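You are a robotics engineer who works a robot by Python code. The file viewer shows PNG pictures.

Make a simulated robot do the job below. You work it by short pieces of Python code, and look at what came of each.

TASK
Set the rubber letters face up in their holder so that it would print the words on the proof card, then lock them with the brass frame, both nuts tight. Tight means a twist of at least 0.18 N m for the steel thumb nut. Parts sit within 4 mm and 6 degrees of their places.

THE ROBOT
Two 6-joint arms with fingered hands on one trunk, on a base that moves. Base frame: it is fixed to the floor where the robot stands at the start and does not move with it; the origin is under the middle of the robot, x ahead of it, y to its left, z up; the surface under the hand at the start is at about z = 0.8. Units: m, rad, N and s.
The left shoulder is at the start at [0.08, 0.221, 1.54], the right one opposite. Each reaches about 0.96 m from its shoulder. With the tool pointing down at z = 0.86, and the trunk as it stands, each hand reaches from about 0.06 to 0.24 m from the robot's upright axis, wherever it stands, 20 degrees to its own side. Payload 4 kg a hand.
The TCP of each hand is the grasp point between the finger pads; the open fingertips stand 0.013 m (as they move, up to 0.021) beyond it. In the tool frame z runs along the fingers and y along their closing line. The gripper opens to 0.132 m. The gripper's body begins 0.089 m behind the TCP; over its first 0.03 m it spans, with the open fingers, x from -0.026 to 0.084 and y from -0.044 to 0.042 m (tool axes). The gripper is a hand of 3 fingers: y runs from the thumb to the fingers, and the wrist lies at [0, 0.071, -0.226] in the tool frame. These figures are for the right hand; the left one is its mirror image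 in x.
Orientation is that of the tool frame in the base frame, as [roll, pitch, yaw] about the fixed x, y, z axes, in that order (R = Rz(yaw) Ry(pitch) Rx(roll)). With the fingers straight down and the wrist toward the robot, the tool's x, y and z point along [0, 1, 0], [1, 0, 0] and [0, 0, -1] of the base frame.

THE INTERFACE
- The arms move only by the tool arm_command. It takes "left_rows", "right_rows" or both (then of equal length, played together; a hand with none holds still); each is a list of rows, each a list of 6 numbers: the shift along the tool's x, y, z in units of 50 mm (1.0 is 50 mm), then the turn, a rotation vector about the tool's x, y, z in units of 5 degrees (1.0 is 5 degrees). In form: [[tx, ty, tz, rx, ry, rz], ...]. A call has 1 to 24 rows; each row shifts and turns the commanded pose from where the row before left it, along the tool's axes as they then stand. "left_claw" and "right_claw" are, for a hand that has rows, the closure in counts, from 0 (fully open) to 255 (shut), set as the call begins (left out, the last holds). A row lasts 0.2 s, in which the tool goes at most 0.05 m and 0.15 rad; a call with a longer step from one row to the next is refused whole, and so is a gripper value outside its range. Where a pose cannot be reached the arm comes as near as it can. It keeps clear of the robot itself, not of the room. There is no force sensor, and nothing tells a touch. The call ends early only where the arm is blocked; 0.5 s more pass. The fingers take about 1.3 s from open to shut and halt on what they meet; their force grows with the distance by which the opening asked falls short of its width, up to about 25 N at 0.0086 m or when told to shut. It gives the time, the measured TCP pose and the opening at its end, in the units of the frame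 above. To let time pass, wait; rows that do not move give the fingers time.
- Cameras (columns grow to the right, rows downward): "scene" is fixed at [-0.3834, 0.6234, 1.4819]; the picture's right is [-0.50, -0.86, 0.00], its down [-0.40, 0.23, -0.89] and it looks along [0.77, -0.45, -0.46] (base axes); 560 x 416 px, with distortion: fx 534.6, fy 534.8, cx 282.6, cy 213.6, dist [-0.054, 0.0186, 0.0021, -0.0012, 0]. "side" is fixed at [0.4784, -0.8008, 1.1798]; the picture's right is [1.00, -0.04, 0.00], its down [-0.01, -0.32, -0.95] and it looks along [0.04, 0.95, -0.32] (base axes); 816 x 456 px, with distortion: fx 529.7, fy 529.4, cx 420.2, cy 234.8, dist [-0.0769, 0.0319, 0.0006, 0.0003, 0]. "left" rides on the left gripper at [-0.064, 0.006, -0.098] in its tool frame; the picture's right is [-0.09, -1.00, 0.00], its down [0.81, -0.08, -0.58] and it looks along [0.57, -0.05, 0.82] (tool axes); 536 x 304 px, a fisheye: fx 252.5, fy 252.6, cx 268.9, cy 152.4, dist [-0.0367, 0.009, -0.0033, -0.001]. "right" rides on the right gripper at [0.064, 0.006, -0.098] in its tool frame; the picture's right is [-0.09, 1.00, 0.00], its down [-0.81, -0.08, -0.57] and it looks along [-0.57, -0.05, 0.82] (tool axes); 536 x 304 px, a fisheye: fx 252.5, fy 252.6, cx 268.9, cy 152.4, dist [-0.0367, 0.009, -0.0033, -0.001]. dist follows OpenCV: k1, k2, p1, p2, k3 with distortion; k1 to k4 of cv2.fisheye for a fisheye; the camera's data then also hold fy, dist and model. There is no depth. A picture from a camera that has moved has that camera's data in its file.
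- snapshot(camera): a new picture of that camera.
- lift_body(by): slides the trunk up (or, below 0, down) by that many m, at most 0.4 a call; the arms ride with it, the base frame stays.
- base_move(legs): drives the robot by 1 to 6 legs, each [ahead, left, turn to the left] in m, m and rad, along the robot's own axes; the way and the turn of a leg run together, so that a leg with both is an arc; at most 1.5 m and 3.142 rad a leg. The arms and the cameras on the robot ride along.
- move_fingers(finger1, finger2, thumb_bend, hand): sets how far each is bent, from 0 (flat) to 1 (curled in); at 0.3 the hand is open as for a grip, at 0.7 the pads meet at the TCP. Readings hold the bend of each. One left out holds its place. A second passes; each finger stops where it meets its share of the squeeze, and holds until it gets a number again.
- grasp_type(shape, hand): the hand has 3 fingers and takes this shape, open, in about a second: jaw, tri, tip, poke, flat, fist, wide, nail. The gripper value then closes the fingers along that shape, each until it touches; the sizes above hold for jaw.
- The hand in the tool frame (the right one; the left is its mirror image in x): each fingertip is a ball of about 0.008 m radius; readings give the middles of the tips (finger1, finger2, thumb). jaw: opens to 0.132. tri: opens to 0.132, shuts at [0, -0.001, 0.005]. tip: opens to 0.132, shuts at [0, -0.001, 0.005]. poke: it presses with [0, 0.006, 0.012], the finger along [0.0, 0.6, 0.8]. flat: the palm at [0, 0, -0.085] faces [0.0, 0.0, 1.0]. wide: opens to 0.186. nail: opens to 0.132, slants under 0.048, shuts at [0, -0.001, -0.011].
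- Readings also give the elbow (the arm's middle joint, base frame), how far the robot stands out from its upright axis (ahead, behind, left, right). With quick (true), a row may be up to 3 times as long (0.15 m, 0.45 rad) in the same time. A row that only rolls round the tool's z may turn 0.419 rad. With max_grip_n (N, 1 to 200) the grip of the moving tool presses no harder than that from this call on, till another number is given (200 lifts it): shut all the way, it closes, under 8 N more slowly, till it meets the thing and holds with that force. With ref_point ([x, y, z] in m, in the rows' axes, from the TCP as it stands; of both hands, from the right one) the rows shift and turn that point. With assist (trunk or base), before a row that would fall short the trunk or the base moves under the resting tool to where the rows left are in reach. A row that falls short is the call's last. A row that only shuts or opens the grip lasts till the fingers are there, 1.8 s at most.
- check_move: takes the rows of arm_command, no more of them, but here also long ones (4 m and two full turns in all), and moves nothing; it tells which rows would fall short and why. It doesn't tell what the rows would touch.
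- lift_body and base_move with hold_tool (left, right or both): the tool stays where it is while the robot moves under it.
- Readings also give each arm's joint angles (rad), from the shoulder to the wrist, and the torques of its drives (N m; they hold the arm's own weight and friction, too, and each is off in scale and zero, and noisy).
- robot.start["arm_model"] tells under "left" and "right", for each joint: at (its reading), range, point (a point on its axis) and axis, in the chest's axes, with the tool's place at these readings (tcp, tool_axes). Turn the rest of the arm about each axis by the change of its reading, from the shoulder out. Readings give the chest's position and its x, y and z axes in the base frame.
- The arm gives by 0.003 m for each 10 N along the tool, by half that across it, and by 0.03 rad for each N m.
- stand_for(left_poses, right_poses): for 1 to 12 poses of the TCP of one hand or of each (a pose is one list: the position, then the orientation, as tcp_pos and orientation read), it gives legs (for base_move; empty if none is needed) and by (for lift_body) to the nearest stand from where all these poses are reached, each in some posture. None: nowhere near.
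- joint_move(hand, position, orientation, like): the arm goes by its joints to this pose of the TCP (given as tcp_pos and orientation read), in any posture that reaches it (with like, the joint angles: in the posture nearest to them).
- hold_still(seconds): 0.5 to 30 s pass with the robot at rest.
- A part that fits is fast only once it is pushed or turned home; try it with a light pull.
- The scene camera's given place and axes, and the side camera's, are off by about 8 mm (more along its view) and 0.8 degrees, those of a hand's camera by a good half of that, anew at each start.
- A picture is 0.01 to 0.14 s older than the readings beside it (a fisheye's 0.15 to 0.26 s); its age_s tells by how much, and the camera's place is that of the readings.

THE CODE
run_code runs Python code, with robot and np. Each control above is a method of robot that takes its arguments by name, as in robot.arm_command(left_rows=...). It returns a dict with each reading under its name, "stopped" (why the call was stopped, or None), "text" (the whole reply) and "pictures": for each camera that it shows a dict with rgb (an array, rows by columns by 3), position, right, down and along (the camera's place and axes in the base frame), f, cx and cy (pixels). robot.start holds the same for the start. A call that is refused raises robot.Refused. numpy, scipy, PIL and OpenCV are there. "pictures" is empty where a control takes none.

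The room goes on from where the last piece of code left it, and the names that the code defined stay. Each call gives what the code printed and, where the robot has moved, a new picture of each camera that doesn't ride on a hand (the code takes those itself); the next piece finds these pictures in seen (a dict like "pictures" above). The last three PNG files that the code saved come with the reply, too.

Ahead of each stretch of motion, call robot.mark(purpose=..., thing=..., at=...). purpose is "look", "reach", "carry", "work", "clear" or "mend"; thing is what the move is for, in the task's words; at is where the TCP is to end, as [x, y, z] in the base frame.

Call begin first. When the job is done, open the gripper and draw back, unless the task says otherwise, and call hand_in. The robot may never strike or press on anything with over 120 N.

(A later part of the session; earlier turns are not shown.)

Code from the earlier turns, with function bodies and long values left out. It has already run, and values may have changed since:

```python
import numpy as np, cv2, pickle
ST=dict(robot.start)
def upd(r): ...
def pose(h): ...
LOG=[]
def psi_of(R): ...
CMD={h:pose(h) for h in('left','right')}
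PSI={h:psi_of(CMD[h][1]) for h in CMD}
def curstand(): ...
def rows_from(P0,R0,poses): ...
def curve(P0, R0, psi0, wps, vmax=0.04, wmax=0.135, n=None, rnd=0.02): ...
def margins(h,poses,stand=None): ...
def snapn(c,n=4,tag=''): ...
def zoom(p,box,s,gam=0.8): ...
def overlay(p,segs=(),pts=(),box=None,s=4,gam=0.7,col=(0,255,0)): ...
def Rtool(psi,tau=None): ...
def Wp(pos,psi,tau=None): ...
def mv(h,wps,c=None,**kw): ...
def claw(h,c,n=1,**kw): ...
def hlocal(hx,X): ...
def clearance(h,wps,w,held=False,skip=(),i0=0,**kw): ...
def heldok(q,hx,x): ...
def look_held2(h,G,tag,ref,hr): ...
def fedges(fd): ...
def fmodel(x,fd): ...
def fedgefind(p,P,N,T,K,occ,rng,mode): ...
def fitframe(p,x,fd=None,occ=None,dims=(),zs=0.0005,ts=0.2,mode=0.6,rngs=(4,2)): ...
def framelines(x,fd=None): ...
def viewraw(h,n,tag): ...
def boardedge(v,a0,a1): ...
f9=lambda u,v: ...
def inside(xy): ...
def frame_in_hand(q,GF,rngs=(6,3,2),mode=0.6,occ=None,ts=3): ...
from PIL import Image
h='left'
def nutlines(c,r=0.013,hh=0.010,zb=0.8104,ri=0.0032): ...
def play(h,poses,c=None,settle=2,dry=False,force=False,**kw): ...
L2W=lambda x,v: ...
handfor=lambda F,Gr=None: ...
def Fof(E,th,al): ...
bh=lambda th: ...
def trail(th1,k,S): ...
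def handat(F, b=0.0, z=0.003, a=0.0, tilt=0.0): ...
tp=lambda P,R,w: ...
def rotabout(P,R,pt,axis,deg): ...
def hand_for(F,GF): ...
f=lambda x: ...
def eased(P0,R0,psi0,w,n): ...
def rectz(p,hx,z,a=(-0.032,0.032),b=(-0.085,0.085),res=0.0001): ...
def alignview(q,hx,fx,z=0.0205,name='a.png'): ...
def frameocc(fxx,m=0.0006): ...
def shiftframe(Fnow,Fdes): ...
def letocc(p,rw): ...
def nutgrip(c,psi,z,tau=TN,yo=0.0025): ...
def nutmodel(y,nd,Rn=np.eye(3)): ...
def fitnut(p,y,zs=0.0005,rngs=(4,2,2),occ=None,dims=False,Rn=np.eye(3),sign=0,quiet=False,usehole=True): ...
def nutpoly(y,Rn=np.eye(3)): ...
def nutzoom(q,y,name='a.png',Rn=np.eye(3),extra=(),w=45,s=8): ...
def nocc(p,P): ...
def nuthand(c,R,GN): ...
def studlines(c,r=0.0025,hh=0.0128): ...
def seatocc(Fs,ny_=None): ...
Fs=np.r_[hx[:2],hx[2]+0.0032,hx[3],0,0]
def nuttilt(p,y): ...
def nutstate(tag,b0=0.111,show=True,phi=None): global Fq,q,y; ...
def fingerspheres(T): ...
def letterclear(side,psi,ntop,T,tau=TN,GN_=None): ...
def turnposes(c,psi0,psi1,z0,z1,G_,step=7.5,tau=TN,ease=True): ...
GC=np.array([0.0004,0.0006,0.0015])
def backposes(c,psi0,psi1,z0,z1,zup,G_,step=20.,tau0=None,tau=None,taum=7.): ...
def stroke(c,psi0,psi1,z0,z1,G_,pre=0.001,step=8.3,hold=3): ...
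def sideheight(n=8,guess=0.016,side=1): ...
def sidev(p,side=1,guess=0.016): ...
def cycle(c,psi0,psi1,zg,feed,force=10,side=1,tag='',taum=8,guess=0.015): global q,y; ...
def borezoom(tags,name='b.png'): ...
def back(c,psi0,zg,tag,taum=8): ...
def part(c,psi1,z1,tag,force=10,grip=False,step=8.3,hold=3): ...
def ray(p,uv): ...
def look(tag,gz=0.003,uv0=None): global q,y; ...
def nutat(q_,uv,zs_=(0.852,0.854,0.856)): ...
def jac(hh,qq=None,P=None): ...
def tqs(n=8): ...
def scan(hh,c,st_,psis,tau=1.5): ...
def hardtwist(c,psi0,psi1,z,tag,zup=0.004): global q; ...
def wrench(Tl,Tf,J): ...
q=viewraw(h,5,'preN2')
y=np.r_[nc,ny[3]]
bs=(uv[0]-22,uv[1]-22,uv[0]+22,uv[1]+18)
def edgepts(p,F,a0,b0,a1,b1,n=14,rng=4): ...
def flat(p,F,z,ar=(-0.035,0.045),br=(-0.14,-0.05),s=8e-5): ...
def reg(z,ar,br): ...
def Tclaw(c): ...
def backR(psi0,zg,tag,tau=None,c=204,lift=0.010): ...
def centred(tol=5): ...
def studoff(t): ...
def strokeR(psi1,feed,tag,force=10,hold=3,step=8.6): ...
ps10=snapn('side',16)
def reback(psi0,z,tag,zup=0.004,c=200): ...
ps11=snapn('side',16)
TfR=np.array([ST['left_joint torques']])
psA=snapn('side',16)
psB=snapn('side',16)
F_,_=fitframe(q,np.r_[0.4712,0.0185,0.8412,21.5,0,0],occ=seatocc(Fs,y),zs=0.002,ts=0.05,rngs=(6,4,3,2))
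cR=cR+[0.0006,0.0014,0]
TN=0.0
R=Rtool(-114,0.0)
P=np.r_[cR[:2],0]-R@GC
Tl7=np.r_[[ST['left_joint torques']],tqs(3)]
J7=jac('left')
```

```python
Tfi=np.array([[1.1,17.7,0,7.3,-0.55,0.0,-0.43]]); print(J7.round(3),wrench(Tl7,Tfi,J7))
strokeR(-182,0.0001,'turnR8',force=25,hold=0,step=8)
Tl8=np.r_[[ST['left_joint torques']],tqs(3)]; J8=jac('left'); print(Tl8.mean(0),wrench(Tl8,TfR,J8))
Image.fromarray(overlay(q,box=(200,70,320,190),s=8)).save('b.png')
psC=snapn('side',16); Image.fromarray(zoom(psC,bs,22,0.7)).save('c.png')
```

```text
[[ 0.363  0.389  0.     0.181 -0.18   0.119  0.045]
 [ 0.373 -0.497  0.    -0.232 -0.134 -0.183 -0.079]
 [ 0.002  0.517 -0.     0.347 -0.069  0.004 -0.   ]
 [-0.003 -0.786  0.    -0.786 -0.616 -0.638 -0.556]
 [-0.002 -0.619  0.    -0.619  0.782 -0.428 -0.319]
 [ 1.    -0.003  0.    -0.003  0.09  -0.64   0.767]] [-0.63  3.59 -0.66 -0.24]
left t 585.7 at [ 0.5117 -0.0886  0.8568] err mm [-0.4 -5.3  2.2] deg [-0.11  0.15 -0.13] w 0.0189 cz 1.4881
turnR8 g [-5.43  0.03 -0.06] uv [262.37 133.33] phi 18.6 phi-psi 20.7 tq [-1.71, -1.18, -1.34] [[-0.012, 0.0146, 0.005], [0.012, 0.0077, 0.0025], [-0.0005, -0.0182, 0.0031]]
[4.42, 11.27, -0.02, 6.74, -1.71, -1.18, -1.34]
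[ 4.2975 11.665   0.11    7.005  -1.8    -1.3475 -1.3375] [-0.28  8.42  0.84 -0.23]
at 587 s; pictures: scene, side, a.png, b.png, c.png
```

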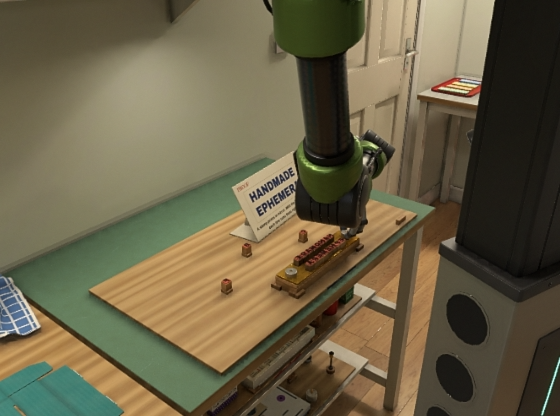

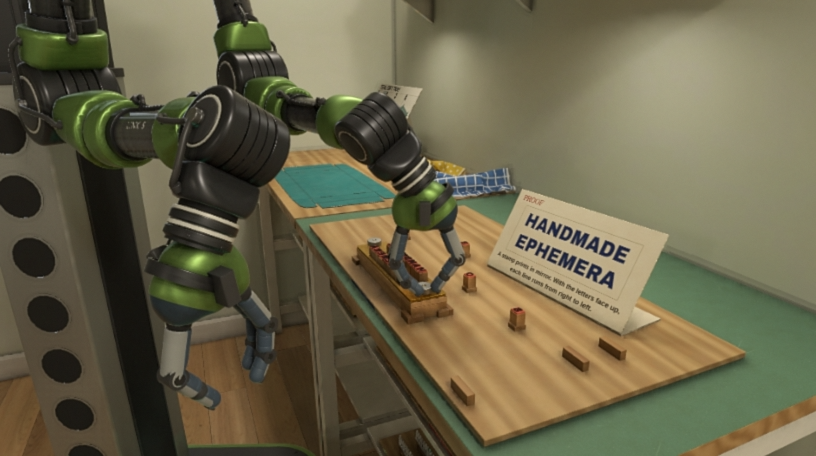

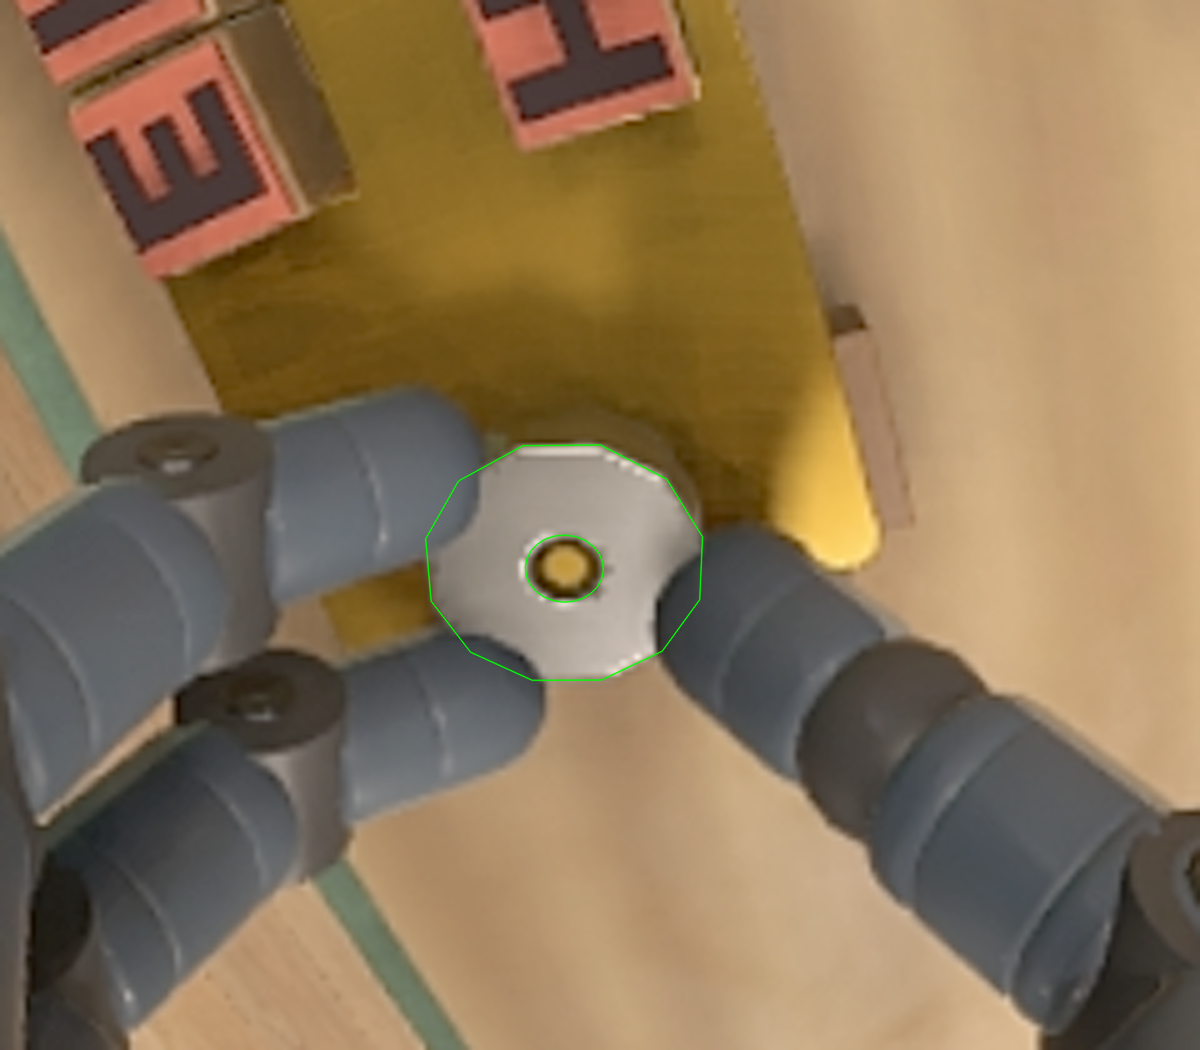

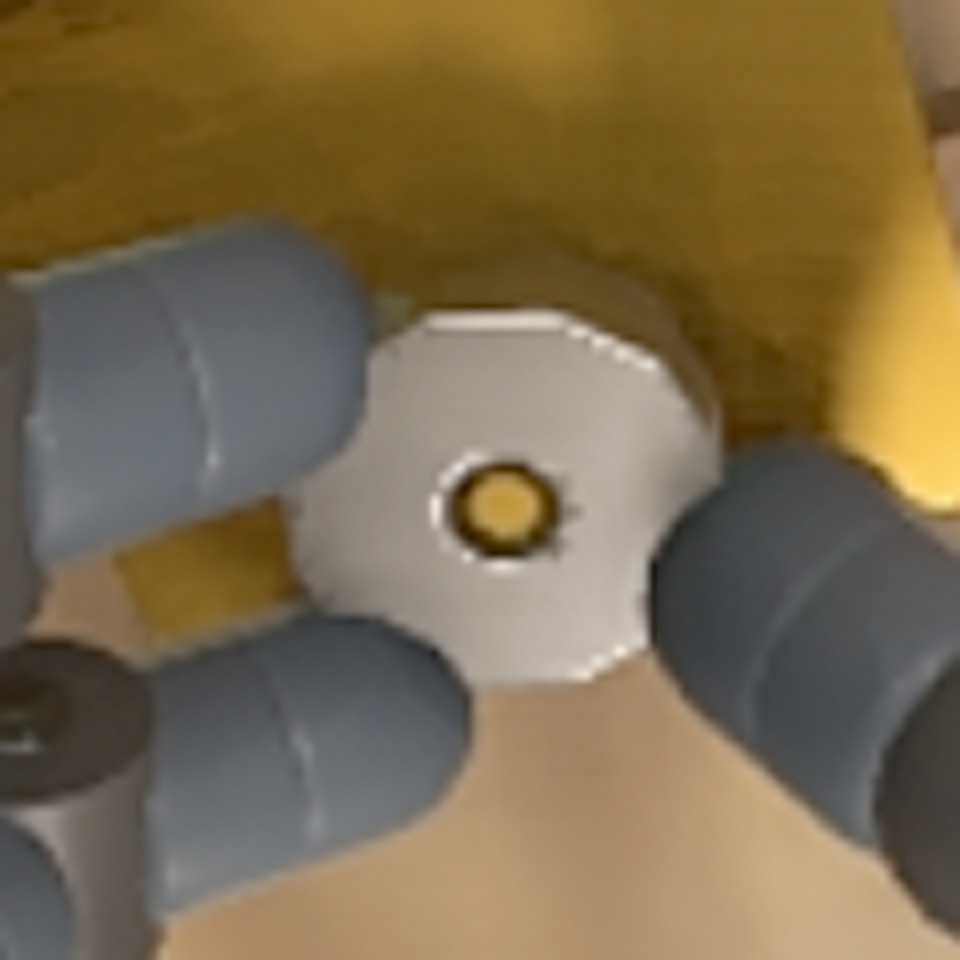

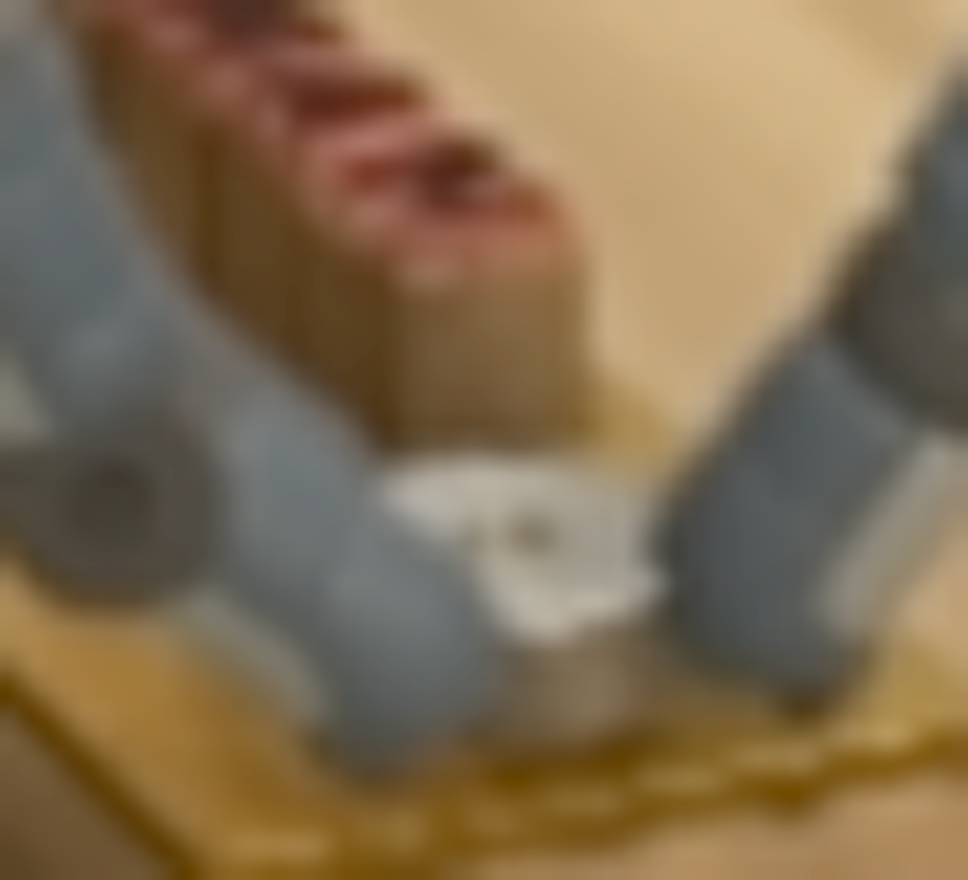

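```python
robot.mark(purpose='reach',thing='steel thumb nut',at=[float(v) for v in CMD[h][0]])
claw(h,198,1); Tf8=np.r_[[ST['left_joint torques']],tqs(2)]; print(Tf8.mean(0),pose(h)[0],psi_of(pose(h)[1])); look('relR8',0.003)
print(wrench(Tl8,Tf8,J8), J8.round(3))
```

```text
claw 198 t 588.7 w 0.0274 [[-0.0117, 0.0191, 0.0059], [0.0126, 0.0146, 0.0027], [-0.0003, -0.0217, 0.0035]] [0.63, 0.67, 0.61] None
[ 0.99       14.84666667  0.04333333  7.70333333 -0.21333333 -0.13666667 -0.40666667] [ 0.512  -0.0842  0.8575] 177.52487500735884
relR8 g [-0.99 -0.64  1.  ] uv [263.08 140.5 ] phi 21.3 phi-psi 23.8 tq [-0.16, -0.15, -0.32] [[-0.0122, 0.0207, 0.0047], [0.0117, 0.0145, 0.0039], [-0.0004, -0.0214, 0.0029]]
[ 1.67  8.46  1.38 -0.22] [[ 0.367  0.404  0.     0.177 -0.172  0.116 -0.004]
 [ 0.374 -0.484  0.    -0.214 -0.142 -0.187 -0.091]
 [ 0.002  0.522 -0.     0.389 -0.052  0.04   0.   ]
 [-0.003 -0.766  0.    -0.766 -0.642 -0.661 -0.643]
 [-0.002 -0.643  0.    -0.643  0.766 -0.526  0.03 ]
 [ 1.    -0.003  0.    -0.003  0.041 -0.535  0.765]]
at 590 s; pictures: scene, side, a.png
```

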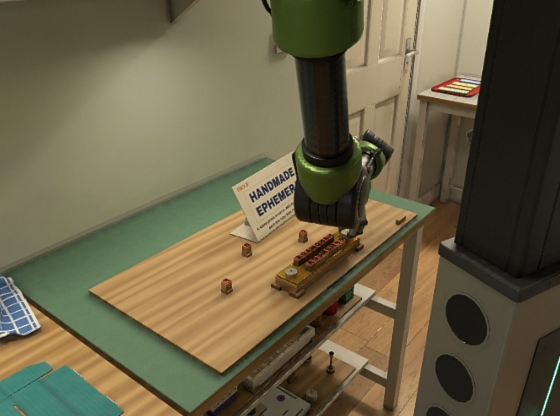

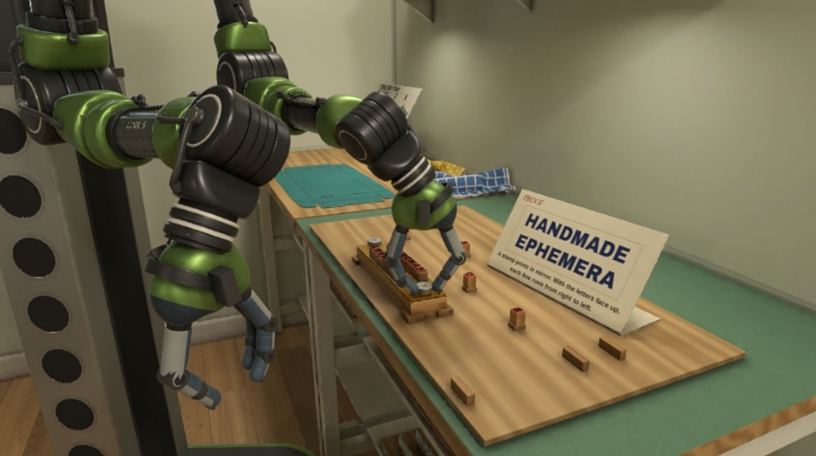

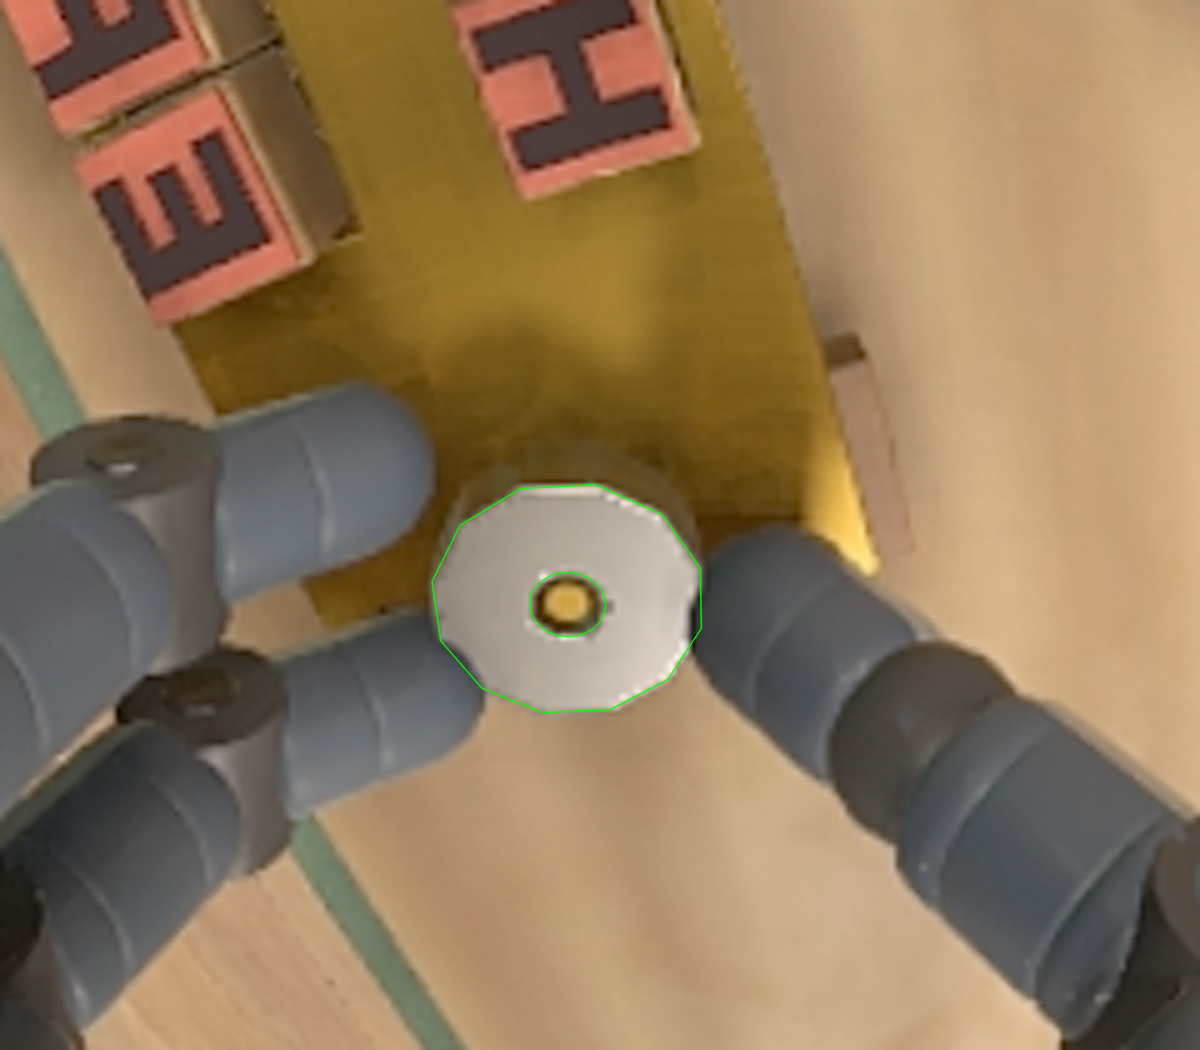

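```python
P0,R0=CMD[h]; poses=[(P0+[0,0,0.0035],R0),(P0+[0,0,0.005],R0)]; n=5
for i in range(1,n+1):
    u=i/n; u=u*u*(3-2*u); R=Rtool(-182+56*u,0); P=np.r_[cR[:2],0]-R@GC; P[2]=P0[2]+0.005+(0.8554-P0[2]-0.005)*max(0,(i-2)/3); poses.append((P,R))
robot.mark(purpose='reach',thing='steel thumb nut',at=[float(v) for v in poses[-1][0]+[0,0,0.002]])
play(h,poses,c=194,settle=1,quick=True); look('backR9',0.002); print(ST['left_joint torques'],ST['left_bend'])
F_,_=fitframe(q,np.r_[0.4712,0.0185,0.8412,21.5,0,0],occ=seatocc(Fs,y),zs=0.002,ts=0.05,rngs=(6,4,3,2)); print((hlocal(F_,q['tcp'])*1000).round(1),(hlocal(F_,y[:3])*1000).round(1))
psD=snapn('side',16); Image.fromarray(zoom(psD,bs,22,0.7)).save('c.png')
```

```text
left t 591.7 at [ 0.5113 -0.0838  0.8578] err mm [-0.2 -0.9  2.4] deg [-0.27 -0.02 -0.21] w 0.0311 cz 1.4878
backR9 g [ 0.59 -0.09  2.12] uv [261.67 141.97] phi 21.9 phi-psi 28.1 tq [-0.58, -0.49, -0.37] [[-0.011, 0.0241, 0.0057], [0.012, 0.0229, 0.0053], [0.0, -0.0233, 0.0041]]
[1.7, 18.08, -0.22, 6.87, -0.58, -0.49, -0.37] [0.6, 0.61, 0.61]
frame [ 0.4719  0.0188  0.8415 21.6816 -0.0001 -0.0001] {} {np.str_('in'): 0, np.str_('wo'): 0, np.str_('out'): 16, np.str_('end'): 0, np.str_('oend'): 0} rms 0.03
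[  -1.3 -109.9   16.3] [  -0.9 -110.3   14.2]
at 592 s; pictures: scene, side, a.png, c.png
```

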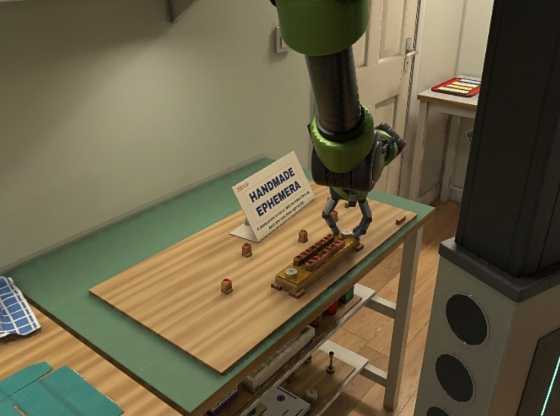

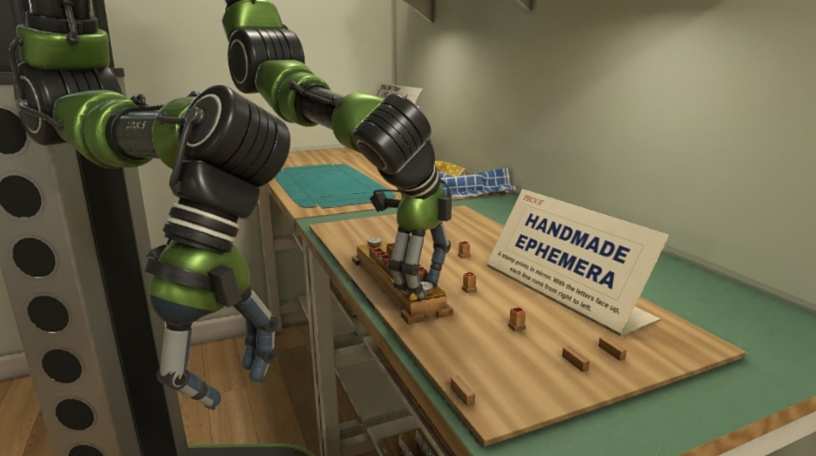

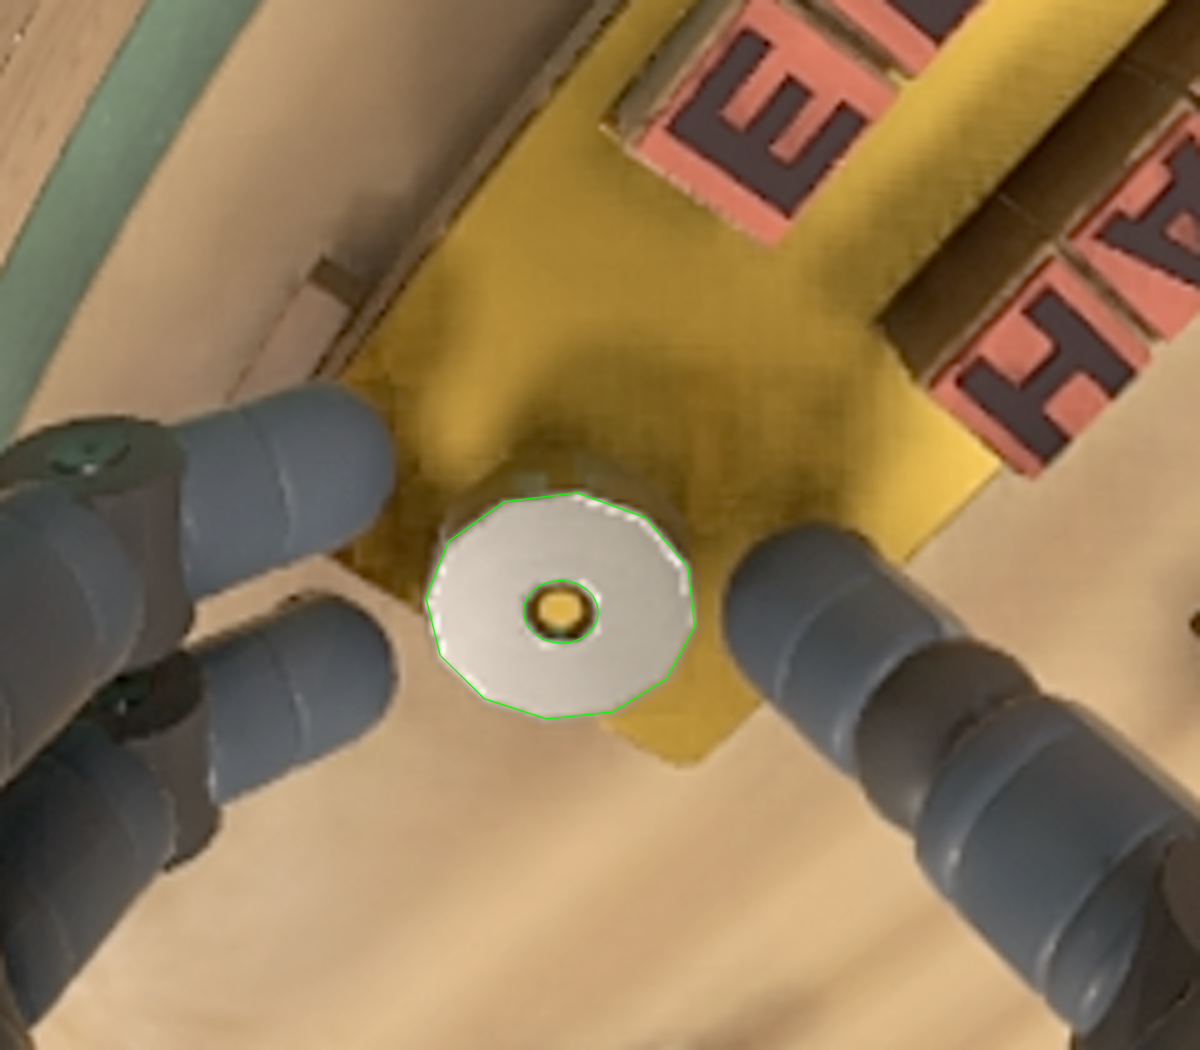

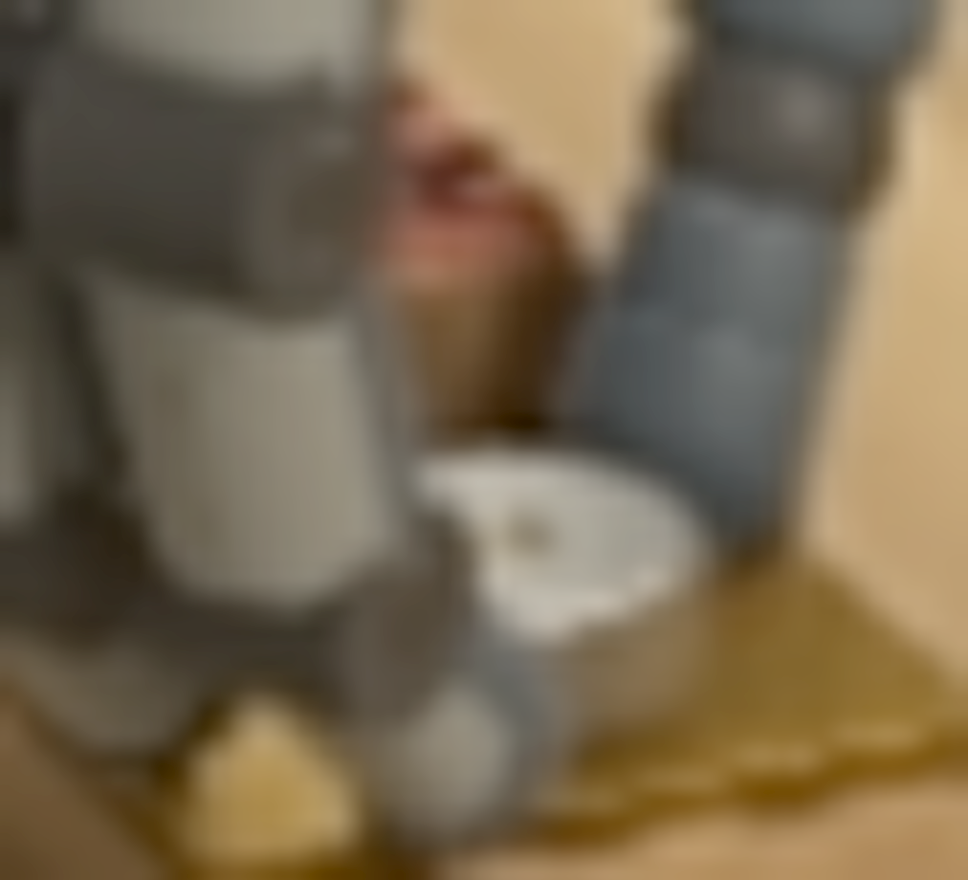

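```python
def leantwist(c,psi1,g0,g1,tag,hold=0,step=6.5,dz=0.):
    p0=PSI[h]; z=CMD[h][0][2]; n=int(np.ceil(abs(psi1-p0)/step)); poses=[CMD[h]]*hold
    for i in range(1,n+1):
        u=i/n; R=Rtool(p0+(psi1-p0)*u,0); P=np.r_[c[:2],0]-R@np.r_[g0+(g1-g0)*u,GC[1:]]; P[2]=z+dz*u; poses.append((P,R))
    robot.mark(purpose='work',thing='steel thumb nut',at=[float(v) for v in poses[-1][0]+[0,0,0.002]])
    play(h,poses,c=255,settle=0,max_grip_n=200); T_=np.r_[[ST['left_joint torques']],tqs(2)]; look(tag,0.002); print(T_.mean(0),ST['left_bend']); return T_,jac('left')
Tl9,J9=leantwist(cR,-153,0.0004,0.0035,'turnR9',hold=3,dz=-0.0002)
print(wrench(Tl9,np.array([[1.2,16.8,0,7.3,-0.55,-0.2,-0.41]]),J9))
```

```text
left t 594.6 at [ 0.5104 -0.081   0.8567] err mm [-0.  -0.7  1.5] deg [-0.12  0.23  0.2 ] w 0.0179 cz 1.4889
turnR9 g [2.05 1.44 1.8 ] uv [258.16 144.7 ] phi 18.4 phi-psi 21.2 tq [-0.24, -1.09, -1.01] [[-0.0117, 0.0118, 0.0034], [0.0121, 0.017, 0.0047], [0.0002, -0.0163, 0.0034]]
[ 0.35333333 14.47333333 -0.05666667  7.77333333 -0.20666667 -0.99333333 -1.08      ] [0.68, 0.65, 0.64]
[-5.    2.46  3.09 -0.34]
at 596 s; pictures: scene, side, a.png
```

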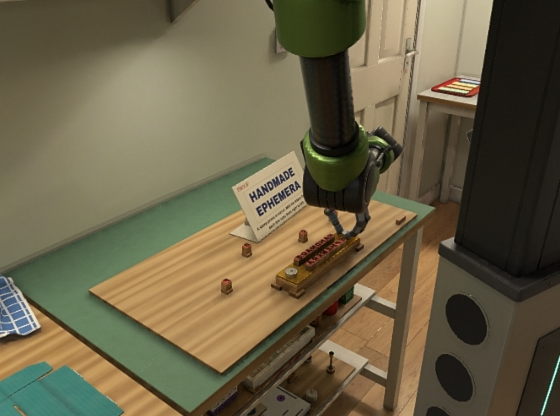

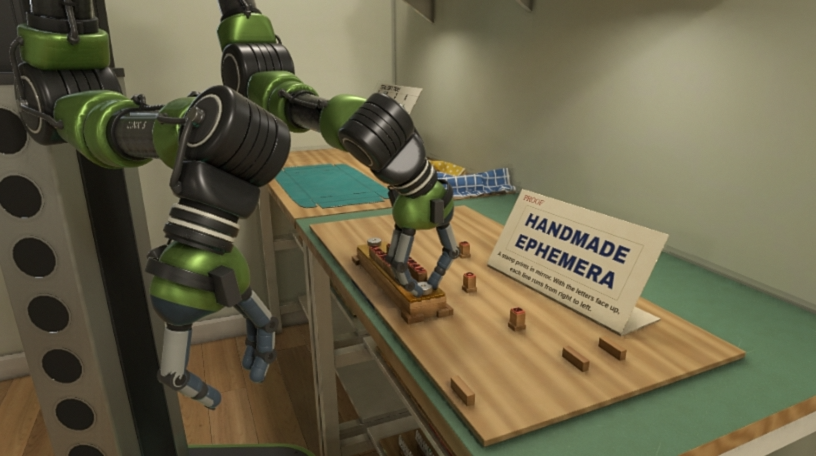

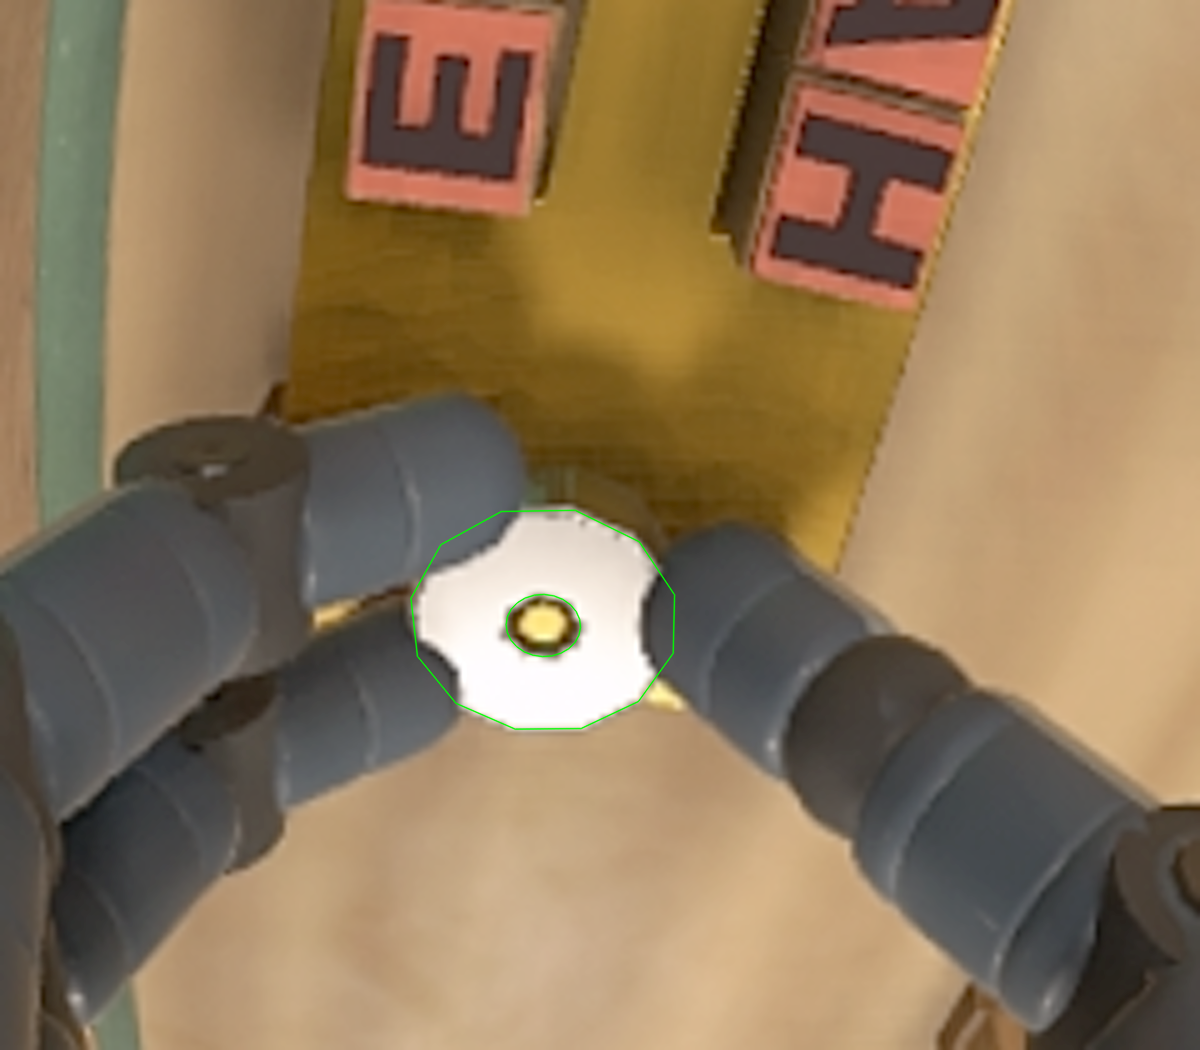

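```python
psE=snapn('side',16)
R=Rtool(PSI[h],0); P=np.r_[cR[:2],0]-R@np.r_[0.0015,GC[1:]]; P[2]=CMD[h][0][2]+0.0006
robot.mark(purpose='clear',thing='steel thumb nut',at=[float(v) for v in P+[0,0,0.03]])
play(h,[CMD[h],(P,R)],c=190,settle=1); Tf9=np.r_[[ST['left_joint torques']],tqs(2)]; print(Tf9.mean(0),ST['left_bend']); look('relR9',0.003)
print(wrench(Tl9,Tf9,J9))
psF=snapn('side',16); b=(385,235,465,330); Image.fromarray(np.hstack([zoom(p_,b,7,0.7) for p_ in(psD,psE,psF)])).save('c.png')
```

```text
left t 597.5 at [ 0.5108 -0.0824  0.8577] err mm [-0.5 -0.4  1.9] deg [-0.04  0.34 -0.37] w 0.0343 cz 1.4884
[ 1.32       17.05333333  0.08333333  7.95333333 -0.73666667 -0.15       -0.43666667] [0.6, 0.6, 0.6]
relR9 g [2.97 0.25 3.24] uv [260.6  144.83] phi 20.9 phi-psi 24.3 tq [-0.75, -0.21, -0.52] [[-0.0124, 0.0249, 0.0051], [0.0117, 0.0239, 0.0051], [-0.0006, -0.0263, 0.004]]
[-5.45  2.25  2.08 -0.3 ]
at 599 s; pictures: scene, side, a.png, c.png
```

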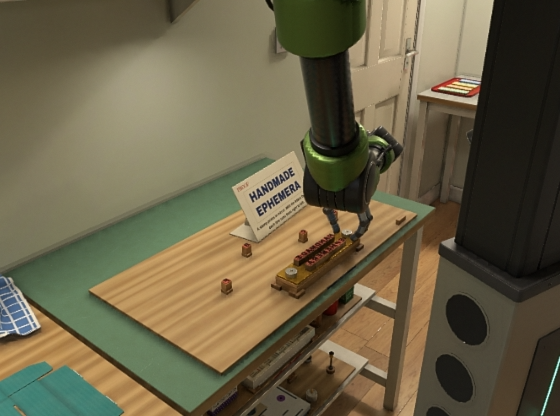

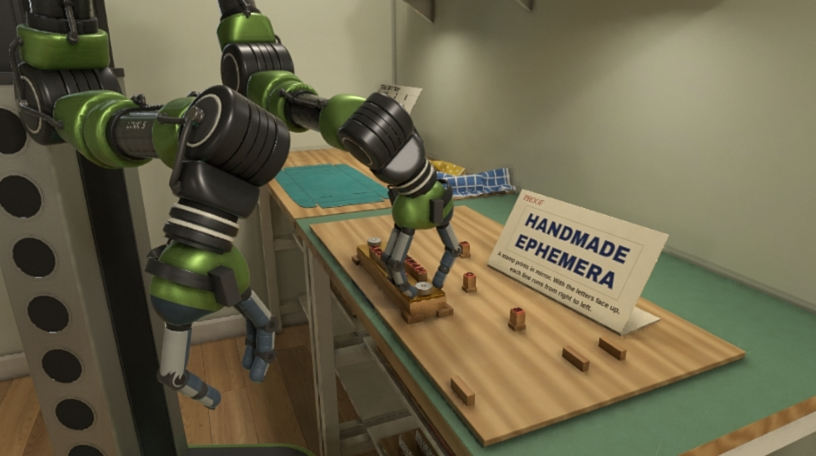

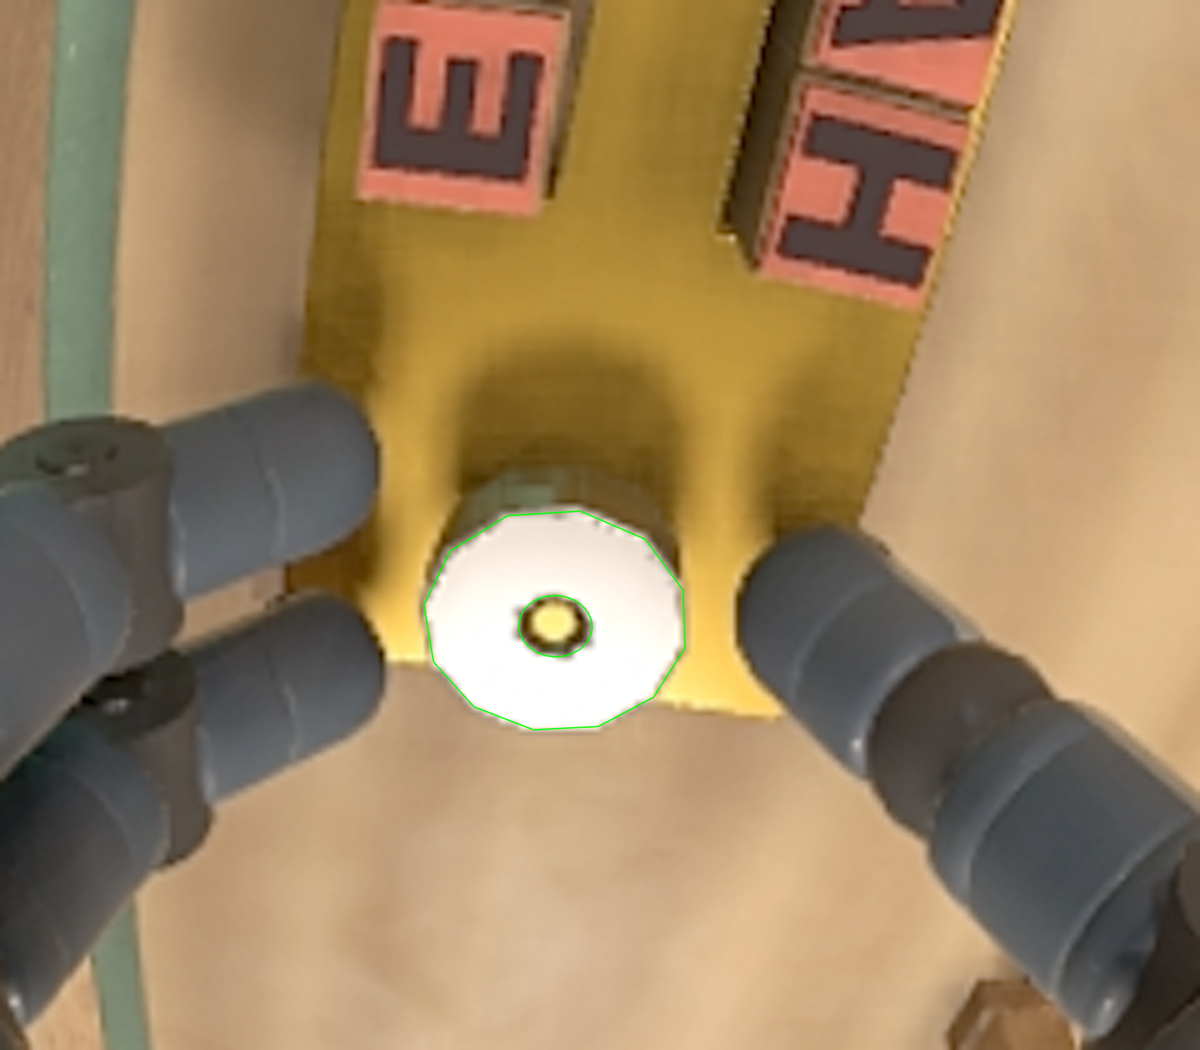

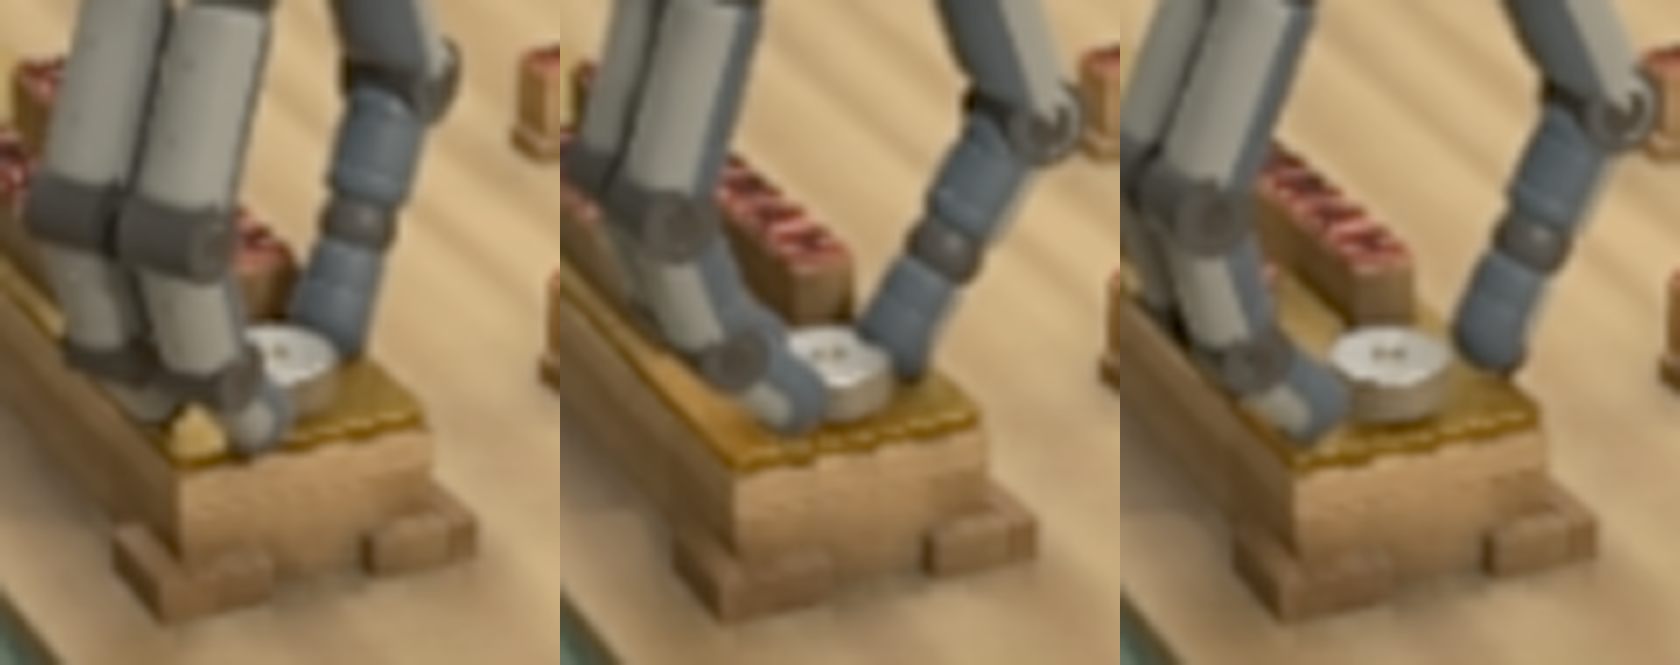

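```python
p=[k for k in LOG if k['tag']=='preT2'][-1]; Jp=jac('left',p['q']); r_=p['R']@np.array([0,-0.034,0.014])
Jc=Jp[:3]+np.cross(Jp[3:].T,r_).T
d_=np.array([4.52,15.75,0.02,9.72,-1.34,2.53,-0.97])-np.array([1.7,8.15,0,7.4,0.33,-0.3,-0.43])
ii=[0,1,3,4,5]; w_=1/np.array([0.45,0.6,0.5,0.12,0.15]); F=np.linalg.lstsq(Jc[:,ii].T*w_[:,None],d_[ii]*w_,rcond=None)[0]
print(F,(Jc.T@F).round(2),d_, 'tool',p['R'].T@F)
# free-running strokes: the twist must be near zero there
for t,tq,fr in(('turnR1',[2.35,13.56,-0.38,7.84,-0.59,0.16,-0.73],[1.0,15.3,0,8.3,-0.27,0.3,-0.43]),('turnR5a',[-0.79,19.96,0.49,7.31,0.11,-0.68,-0.76],[1.3,20.2,0,6.8,-0.4,-0.3,-0.42]),('turnR5b',[0.24,15.04,0.25,8.59,0.17,0.02,-0.51],[1.3,16.3,0,7.8,-0.5,0.05,-0.42]),('onSR1',[2.4,15.98,0.01,9.14,-0.44,0.48,-0.68],[0.85,14.8,0,8.3,-0.13,0.4,-0.44])):
    p=[k for k in LOG if k['tag']==t][-1]; print(t,wrench(np.array([tq]),np.array([fr]),jac('left',p['q'])))
st=curstand(); cL=np.array([0.4320,0.1205])
print([(p_,round(margins('left',[(np.r_[cL,0.8575],Rtool(p_,0))])[0][0],2),round(letterclear(1,p_,0.0162-0.0015,Tclaw(194),0,GC)*1000,1)) for p_ in(-115,-125,-135,-150,-165,-180,-195)])
```

```text
[12.10817058  3.20511285 -3.30271501] [ 3.18  6.76  0.    2.81 -1.63  2.9  -0.66] [ 2.82  7.6   0.02  2.32 -1.67  2.83 -0.54] tool [-9.01031841  8.77691359  3.09328622]
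turnR1 [ 1.14  1.31 -2.1  -0.17]
turnR5a [-3.16 -0.67  2.31 -0.11]
turnR5b [-3.15 -0.97  0.72 -0.22]
onSR1 [ 0.92  1.5   2.56 -0.1 ]
[(-115, np.float64(0.26), np.float64(-1.2)), (-125, np.float64(0.37), np.float64(1.8)), (-135, np.float64(0.48), np.float64(6.3)), (-150, np.float64(0.66), np.float64(15.0)), (-165, np.float64(0.73), np.float64(21.6)), (-180, np.float64(0.58), np.float64(18.6)), (-195, np.float64(0.21), np.float64(10.3))]
at 599 s; pictures: none, as the robot has not moved
```

```python
P0=CMD[h][0]; Pe=np.array([0.335,0.165,0.99])
wps1=[Wp(P0+[0,0,0.032],PSI[h],0)]
wps2=[Wp(P0+[-0.03,0.04,0.085],-150,2),Wp(Pe,-140,3)]
print(mv(h,wps1+wps2,dry=True),clearance(h,wps1+wps2,0.132,i0=12))
full=curve(*CMD[h],PSI[h],wps1+wps2,0.04,0.135); k=next(i for i,(P,R) in enumerate(full) if P[2]>P0[2]+0.03); print(len(full),k,[round(P[2],3) for P,R in full])
robot.mark(purpose='clear',thing='steel thumb nut',at=[float(v) for v in Pe])
play(h,full[:k+1],settle=0)
rows=rows_from(*CMD[h],full[k+1:])+[[0.]*6]
r=upd(robot.arm_command(left_rows=rows,right_rows=[[0.]*6]*len(rows),left_claw=0,right_claw=0)); CMD[h]=full[-1]; PSI[h]=-140
print(r['stopped'],ST['left_tcp_pos'],ST['left_grip_width'],ST['right_tcp_pos'],ST['right_grip_width'],ST['time_s'])
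q=viewraw(h,8,'final'); Image.fromarray(overlay(q,s=3)).save('a.png')
ps=snapn('side',16); Image.fromarray(zoom(ps,(330,195,660,420),5,0.8)).save('b.png')
pc=snapn('scene',16); Image.fromarray(zoom(pc,(200,170,420,320),7,0.8)).save('c.png')
```

```text
left rows 11 least margin 0.204 joint 5 row 8 jump 0.16 end [-0.76 -0.42  0.    2.36 -0.66 -1.8  -1.89] min q4 1.21
every row is in reach [((0, 0), 46.7, 12), ((1, 0), 48.6, 12), ((0, 1), 50.2, 12), ((1, 1), 50.6, 12)]
11 1 [np.float64(0.874), np.float64(0.904), np.float64(0.931), np.float64(0.945), np.float64(0.952), np.float64(0.959), np.float64(0.966), np.float64(0.973), np.float64(0.98), np.float64(0.987), np.float64(0.99)]
left t 599.5 at [ 0.5007 -0.0691  0.9075] err mm [-1.4  0.6  3.4] deg [-0.28 -0.09 -0.38] w 0.0343 cz 1.4884
None [0.3352, 0.1655, 0.9925] 0.1305 [0.3062, -0.3413, 0.8723] 0.1303 602.8
at 603 s; pictures: scene, side, a.png, b.png, c.png
```

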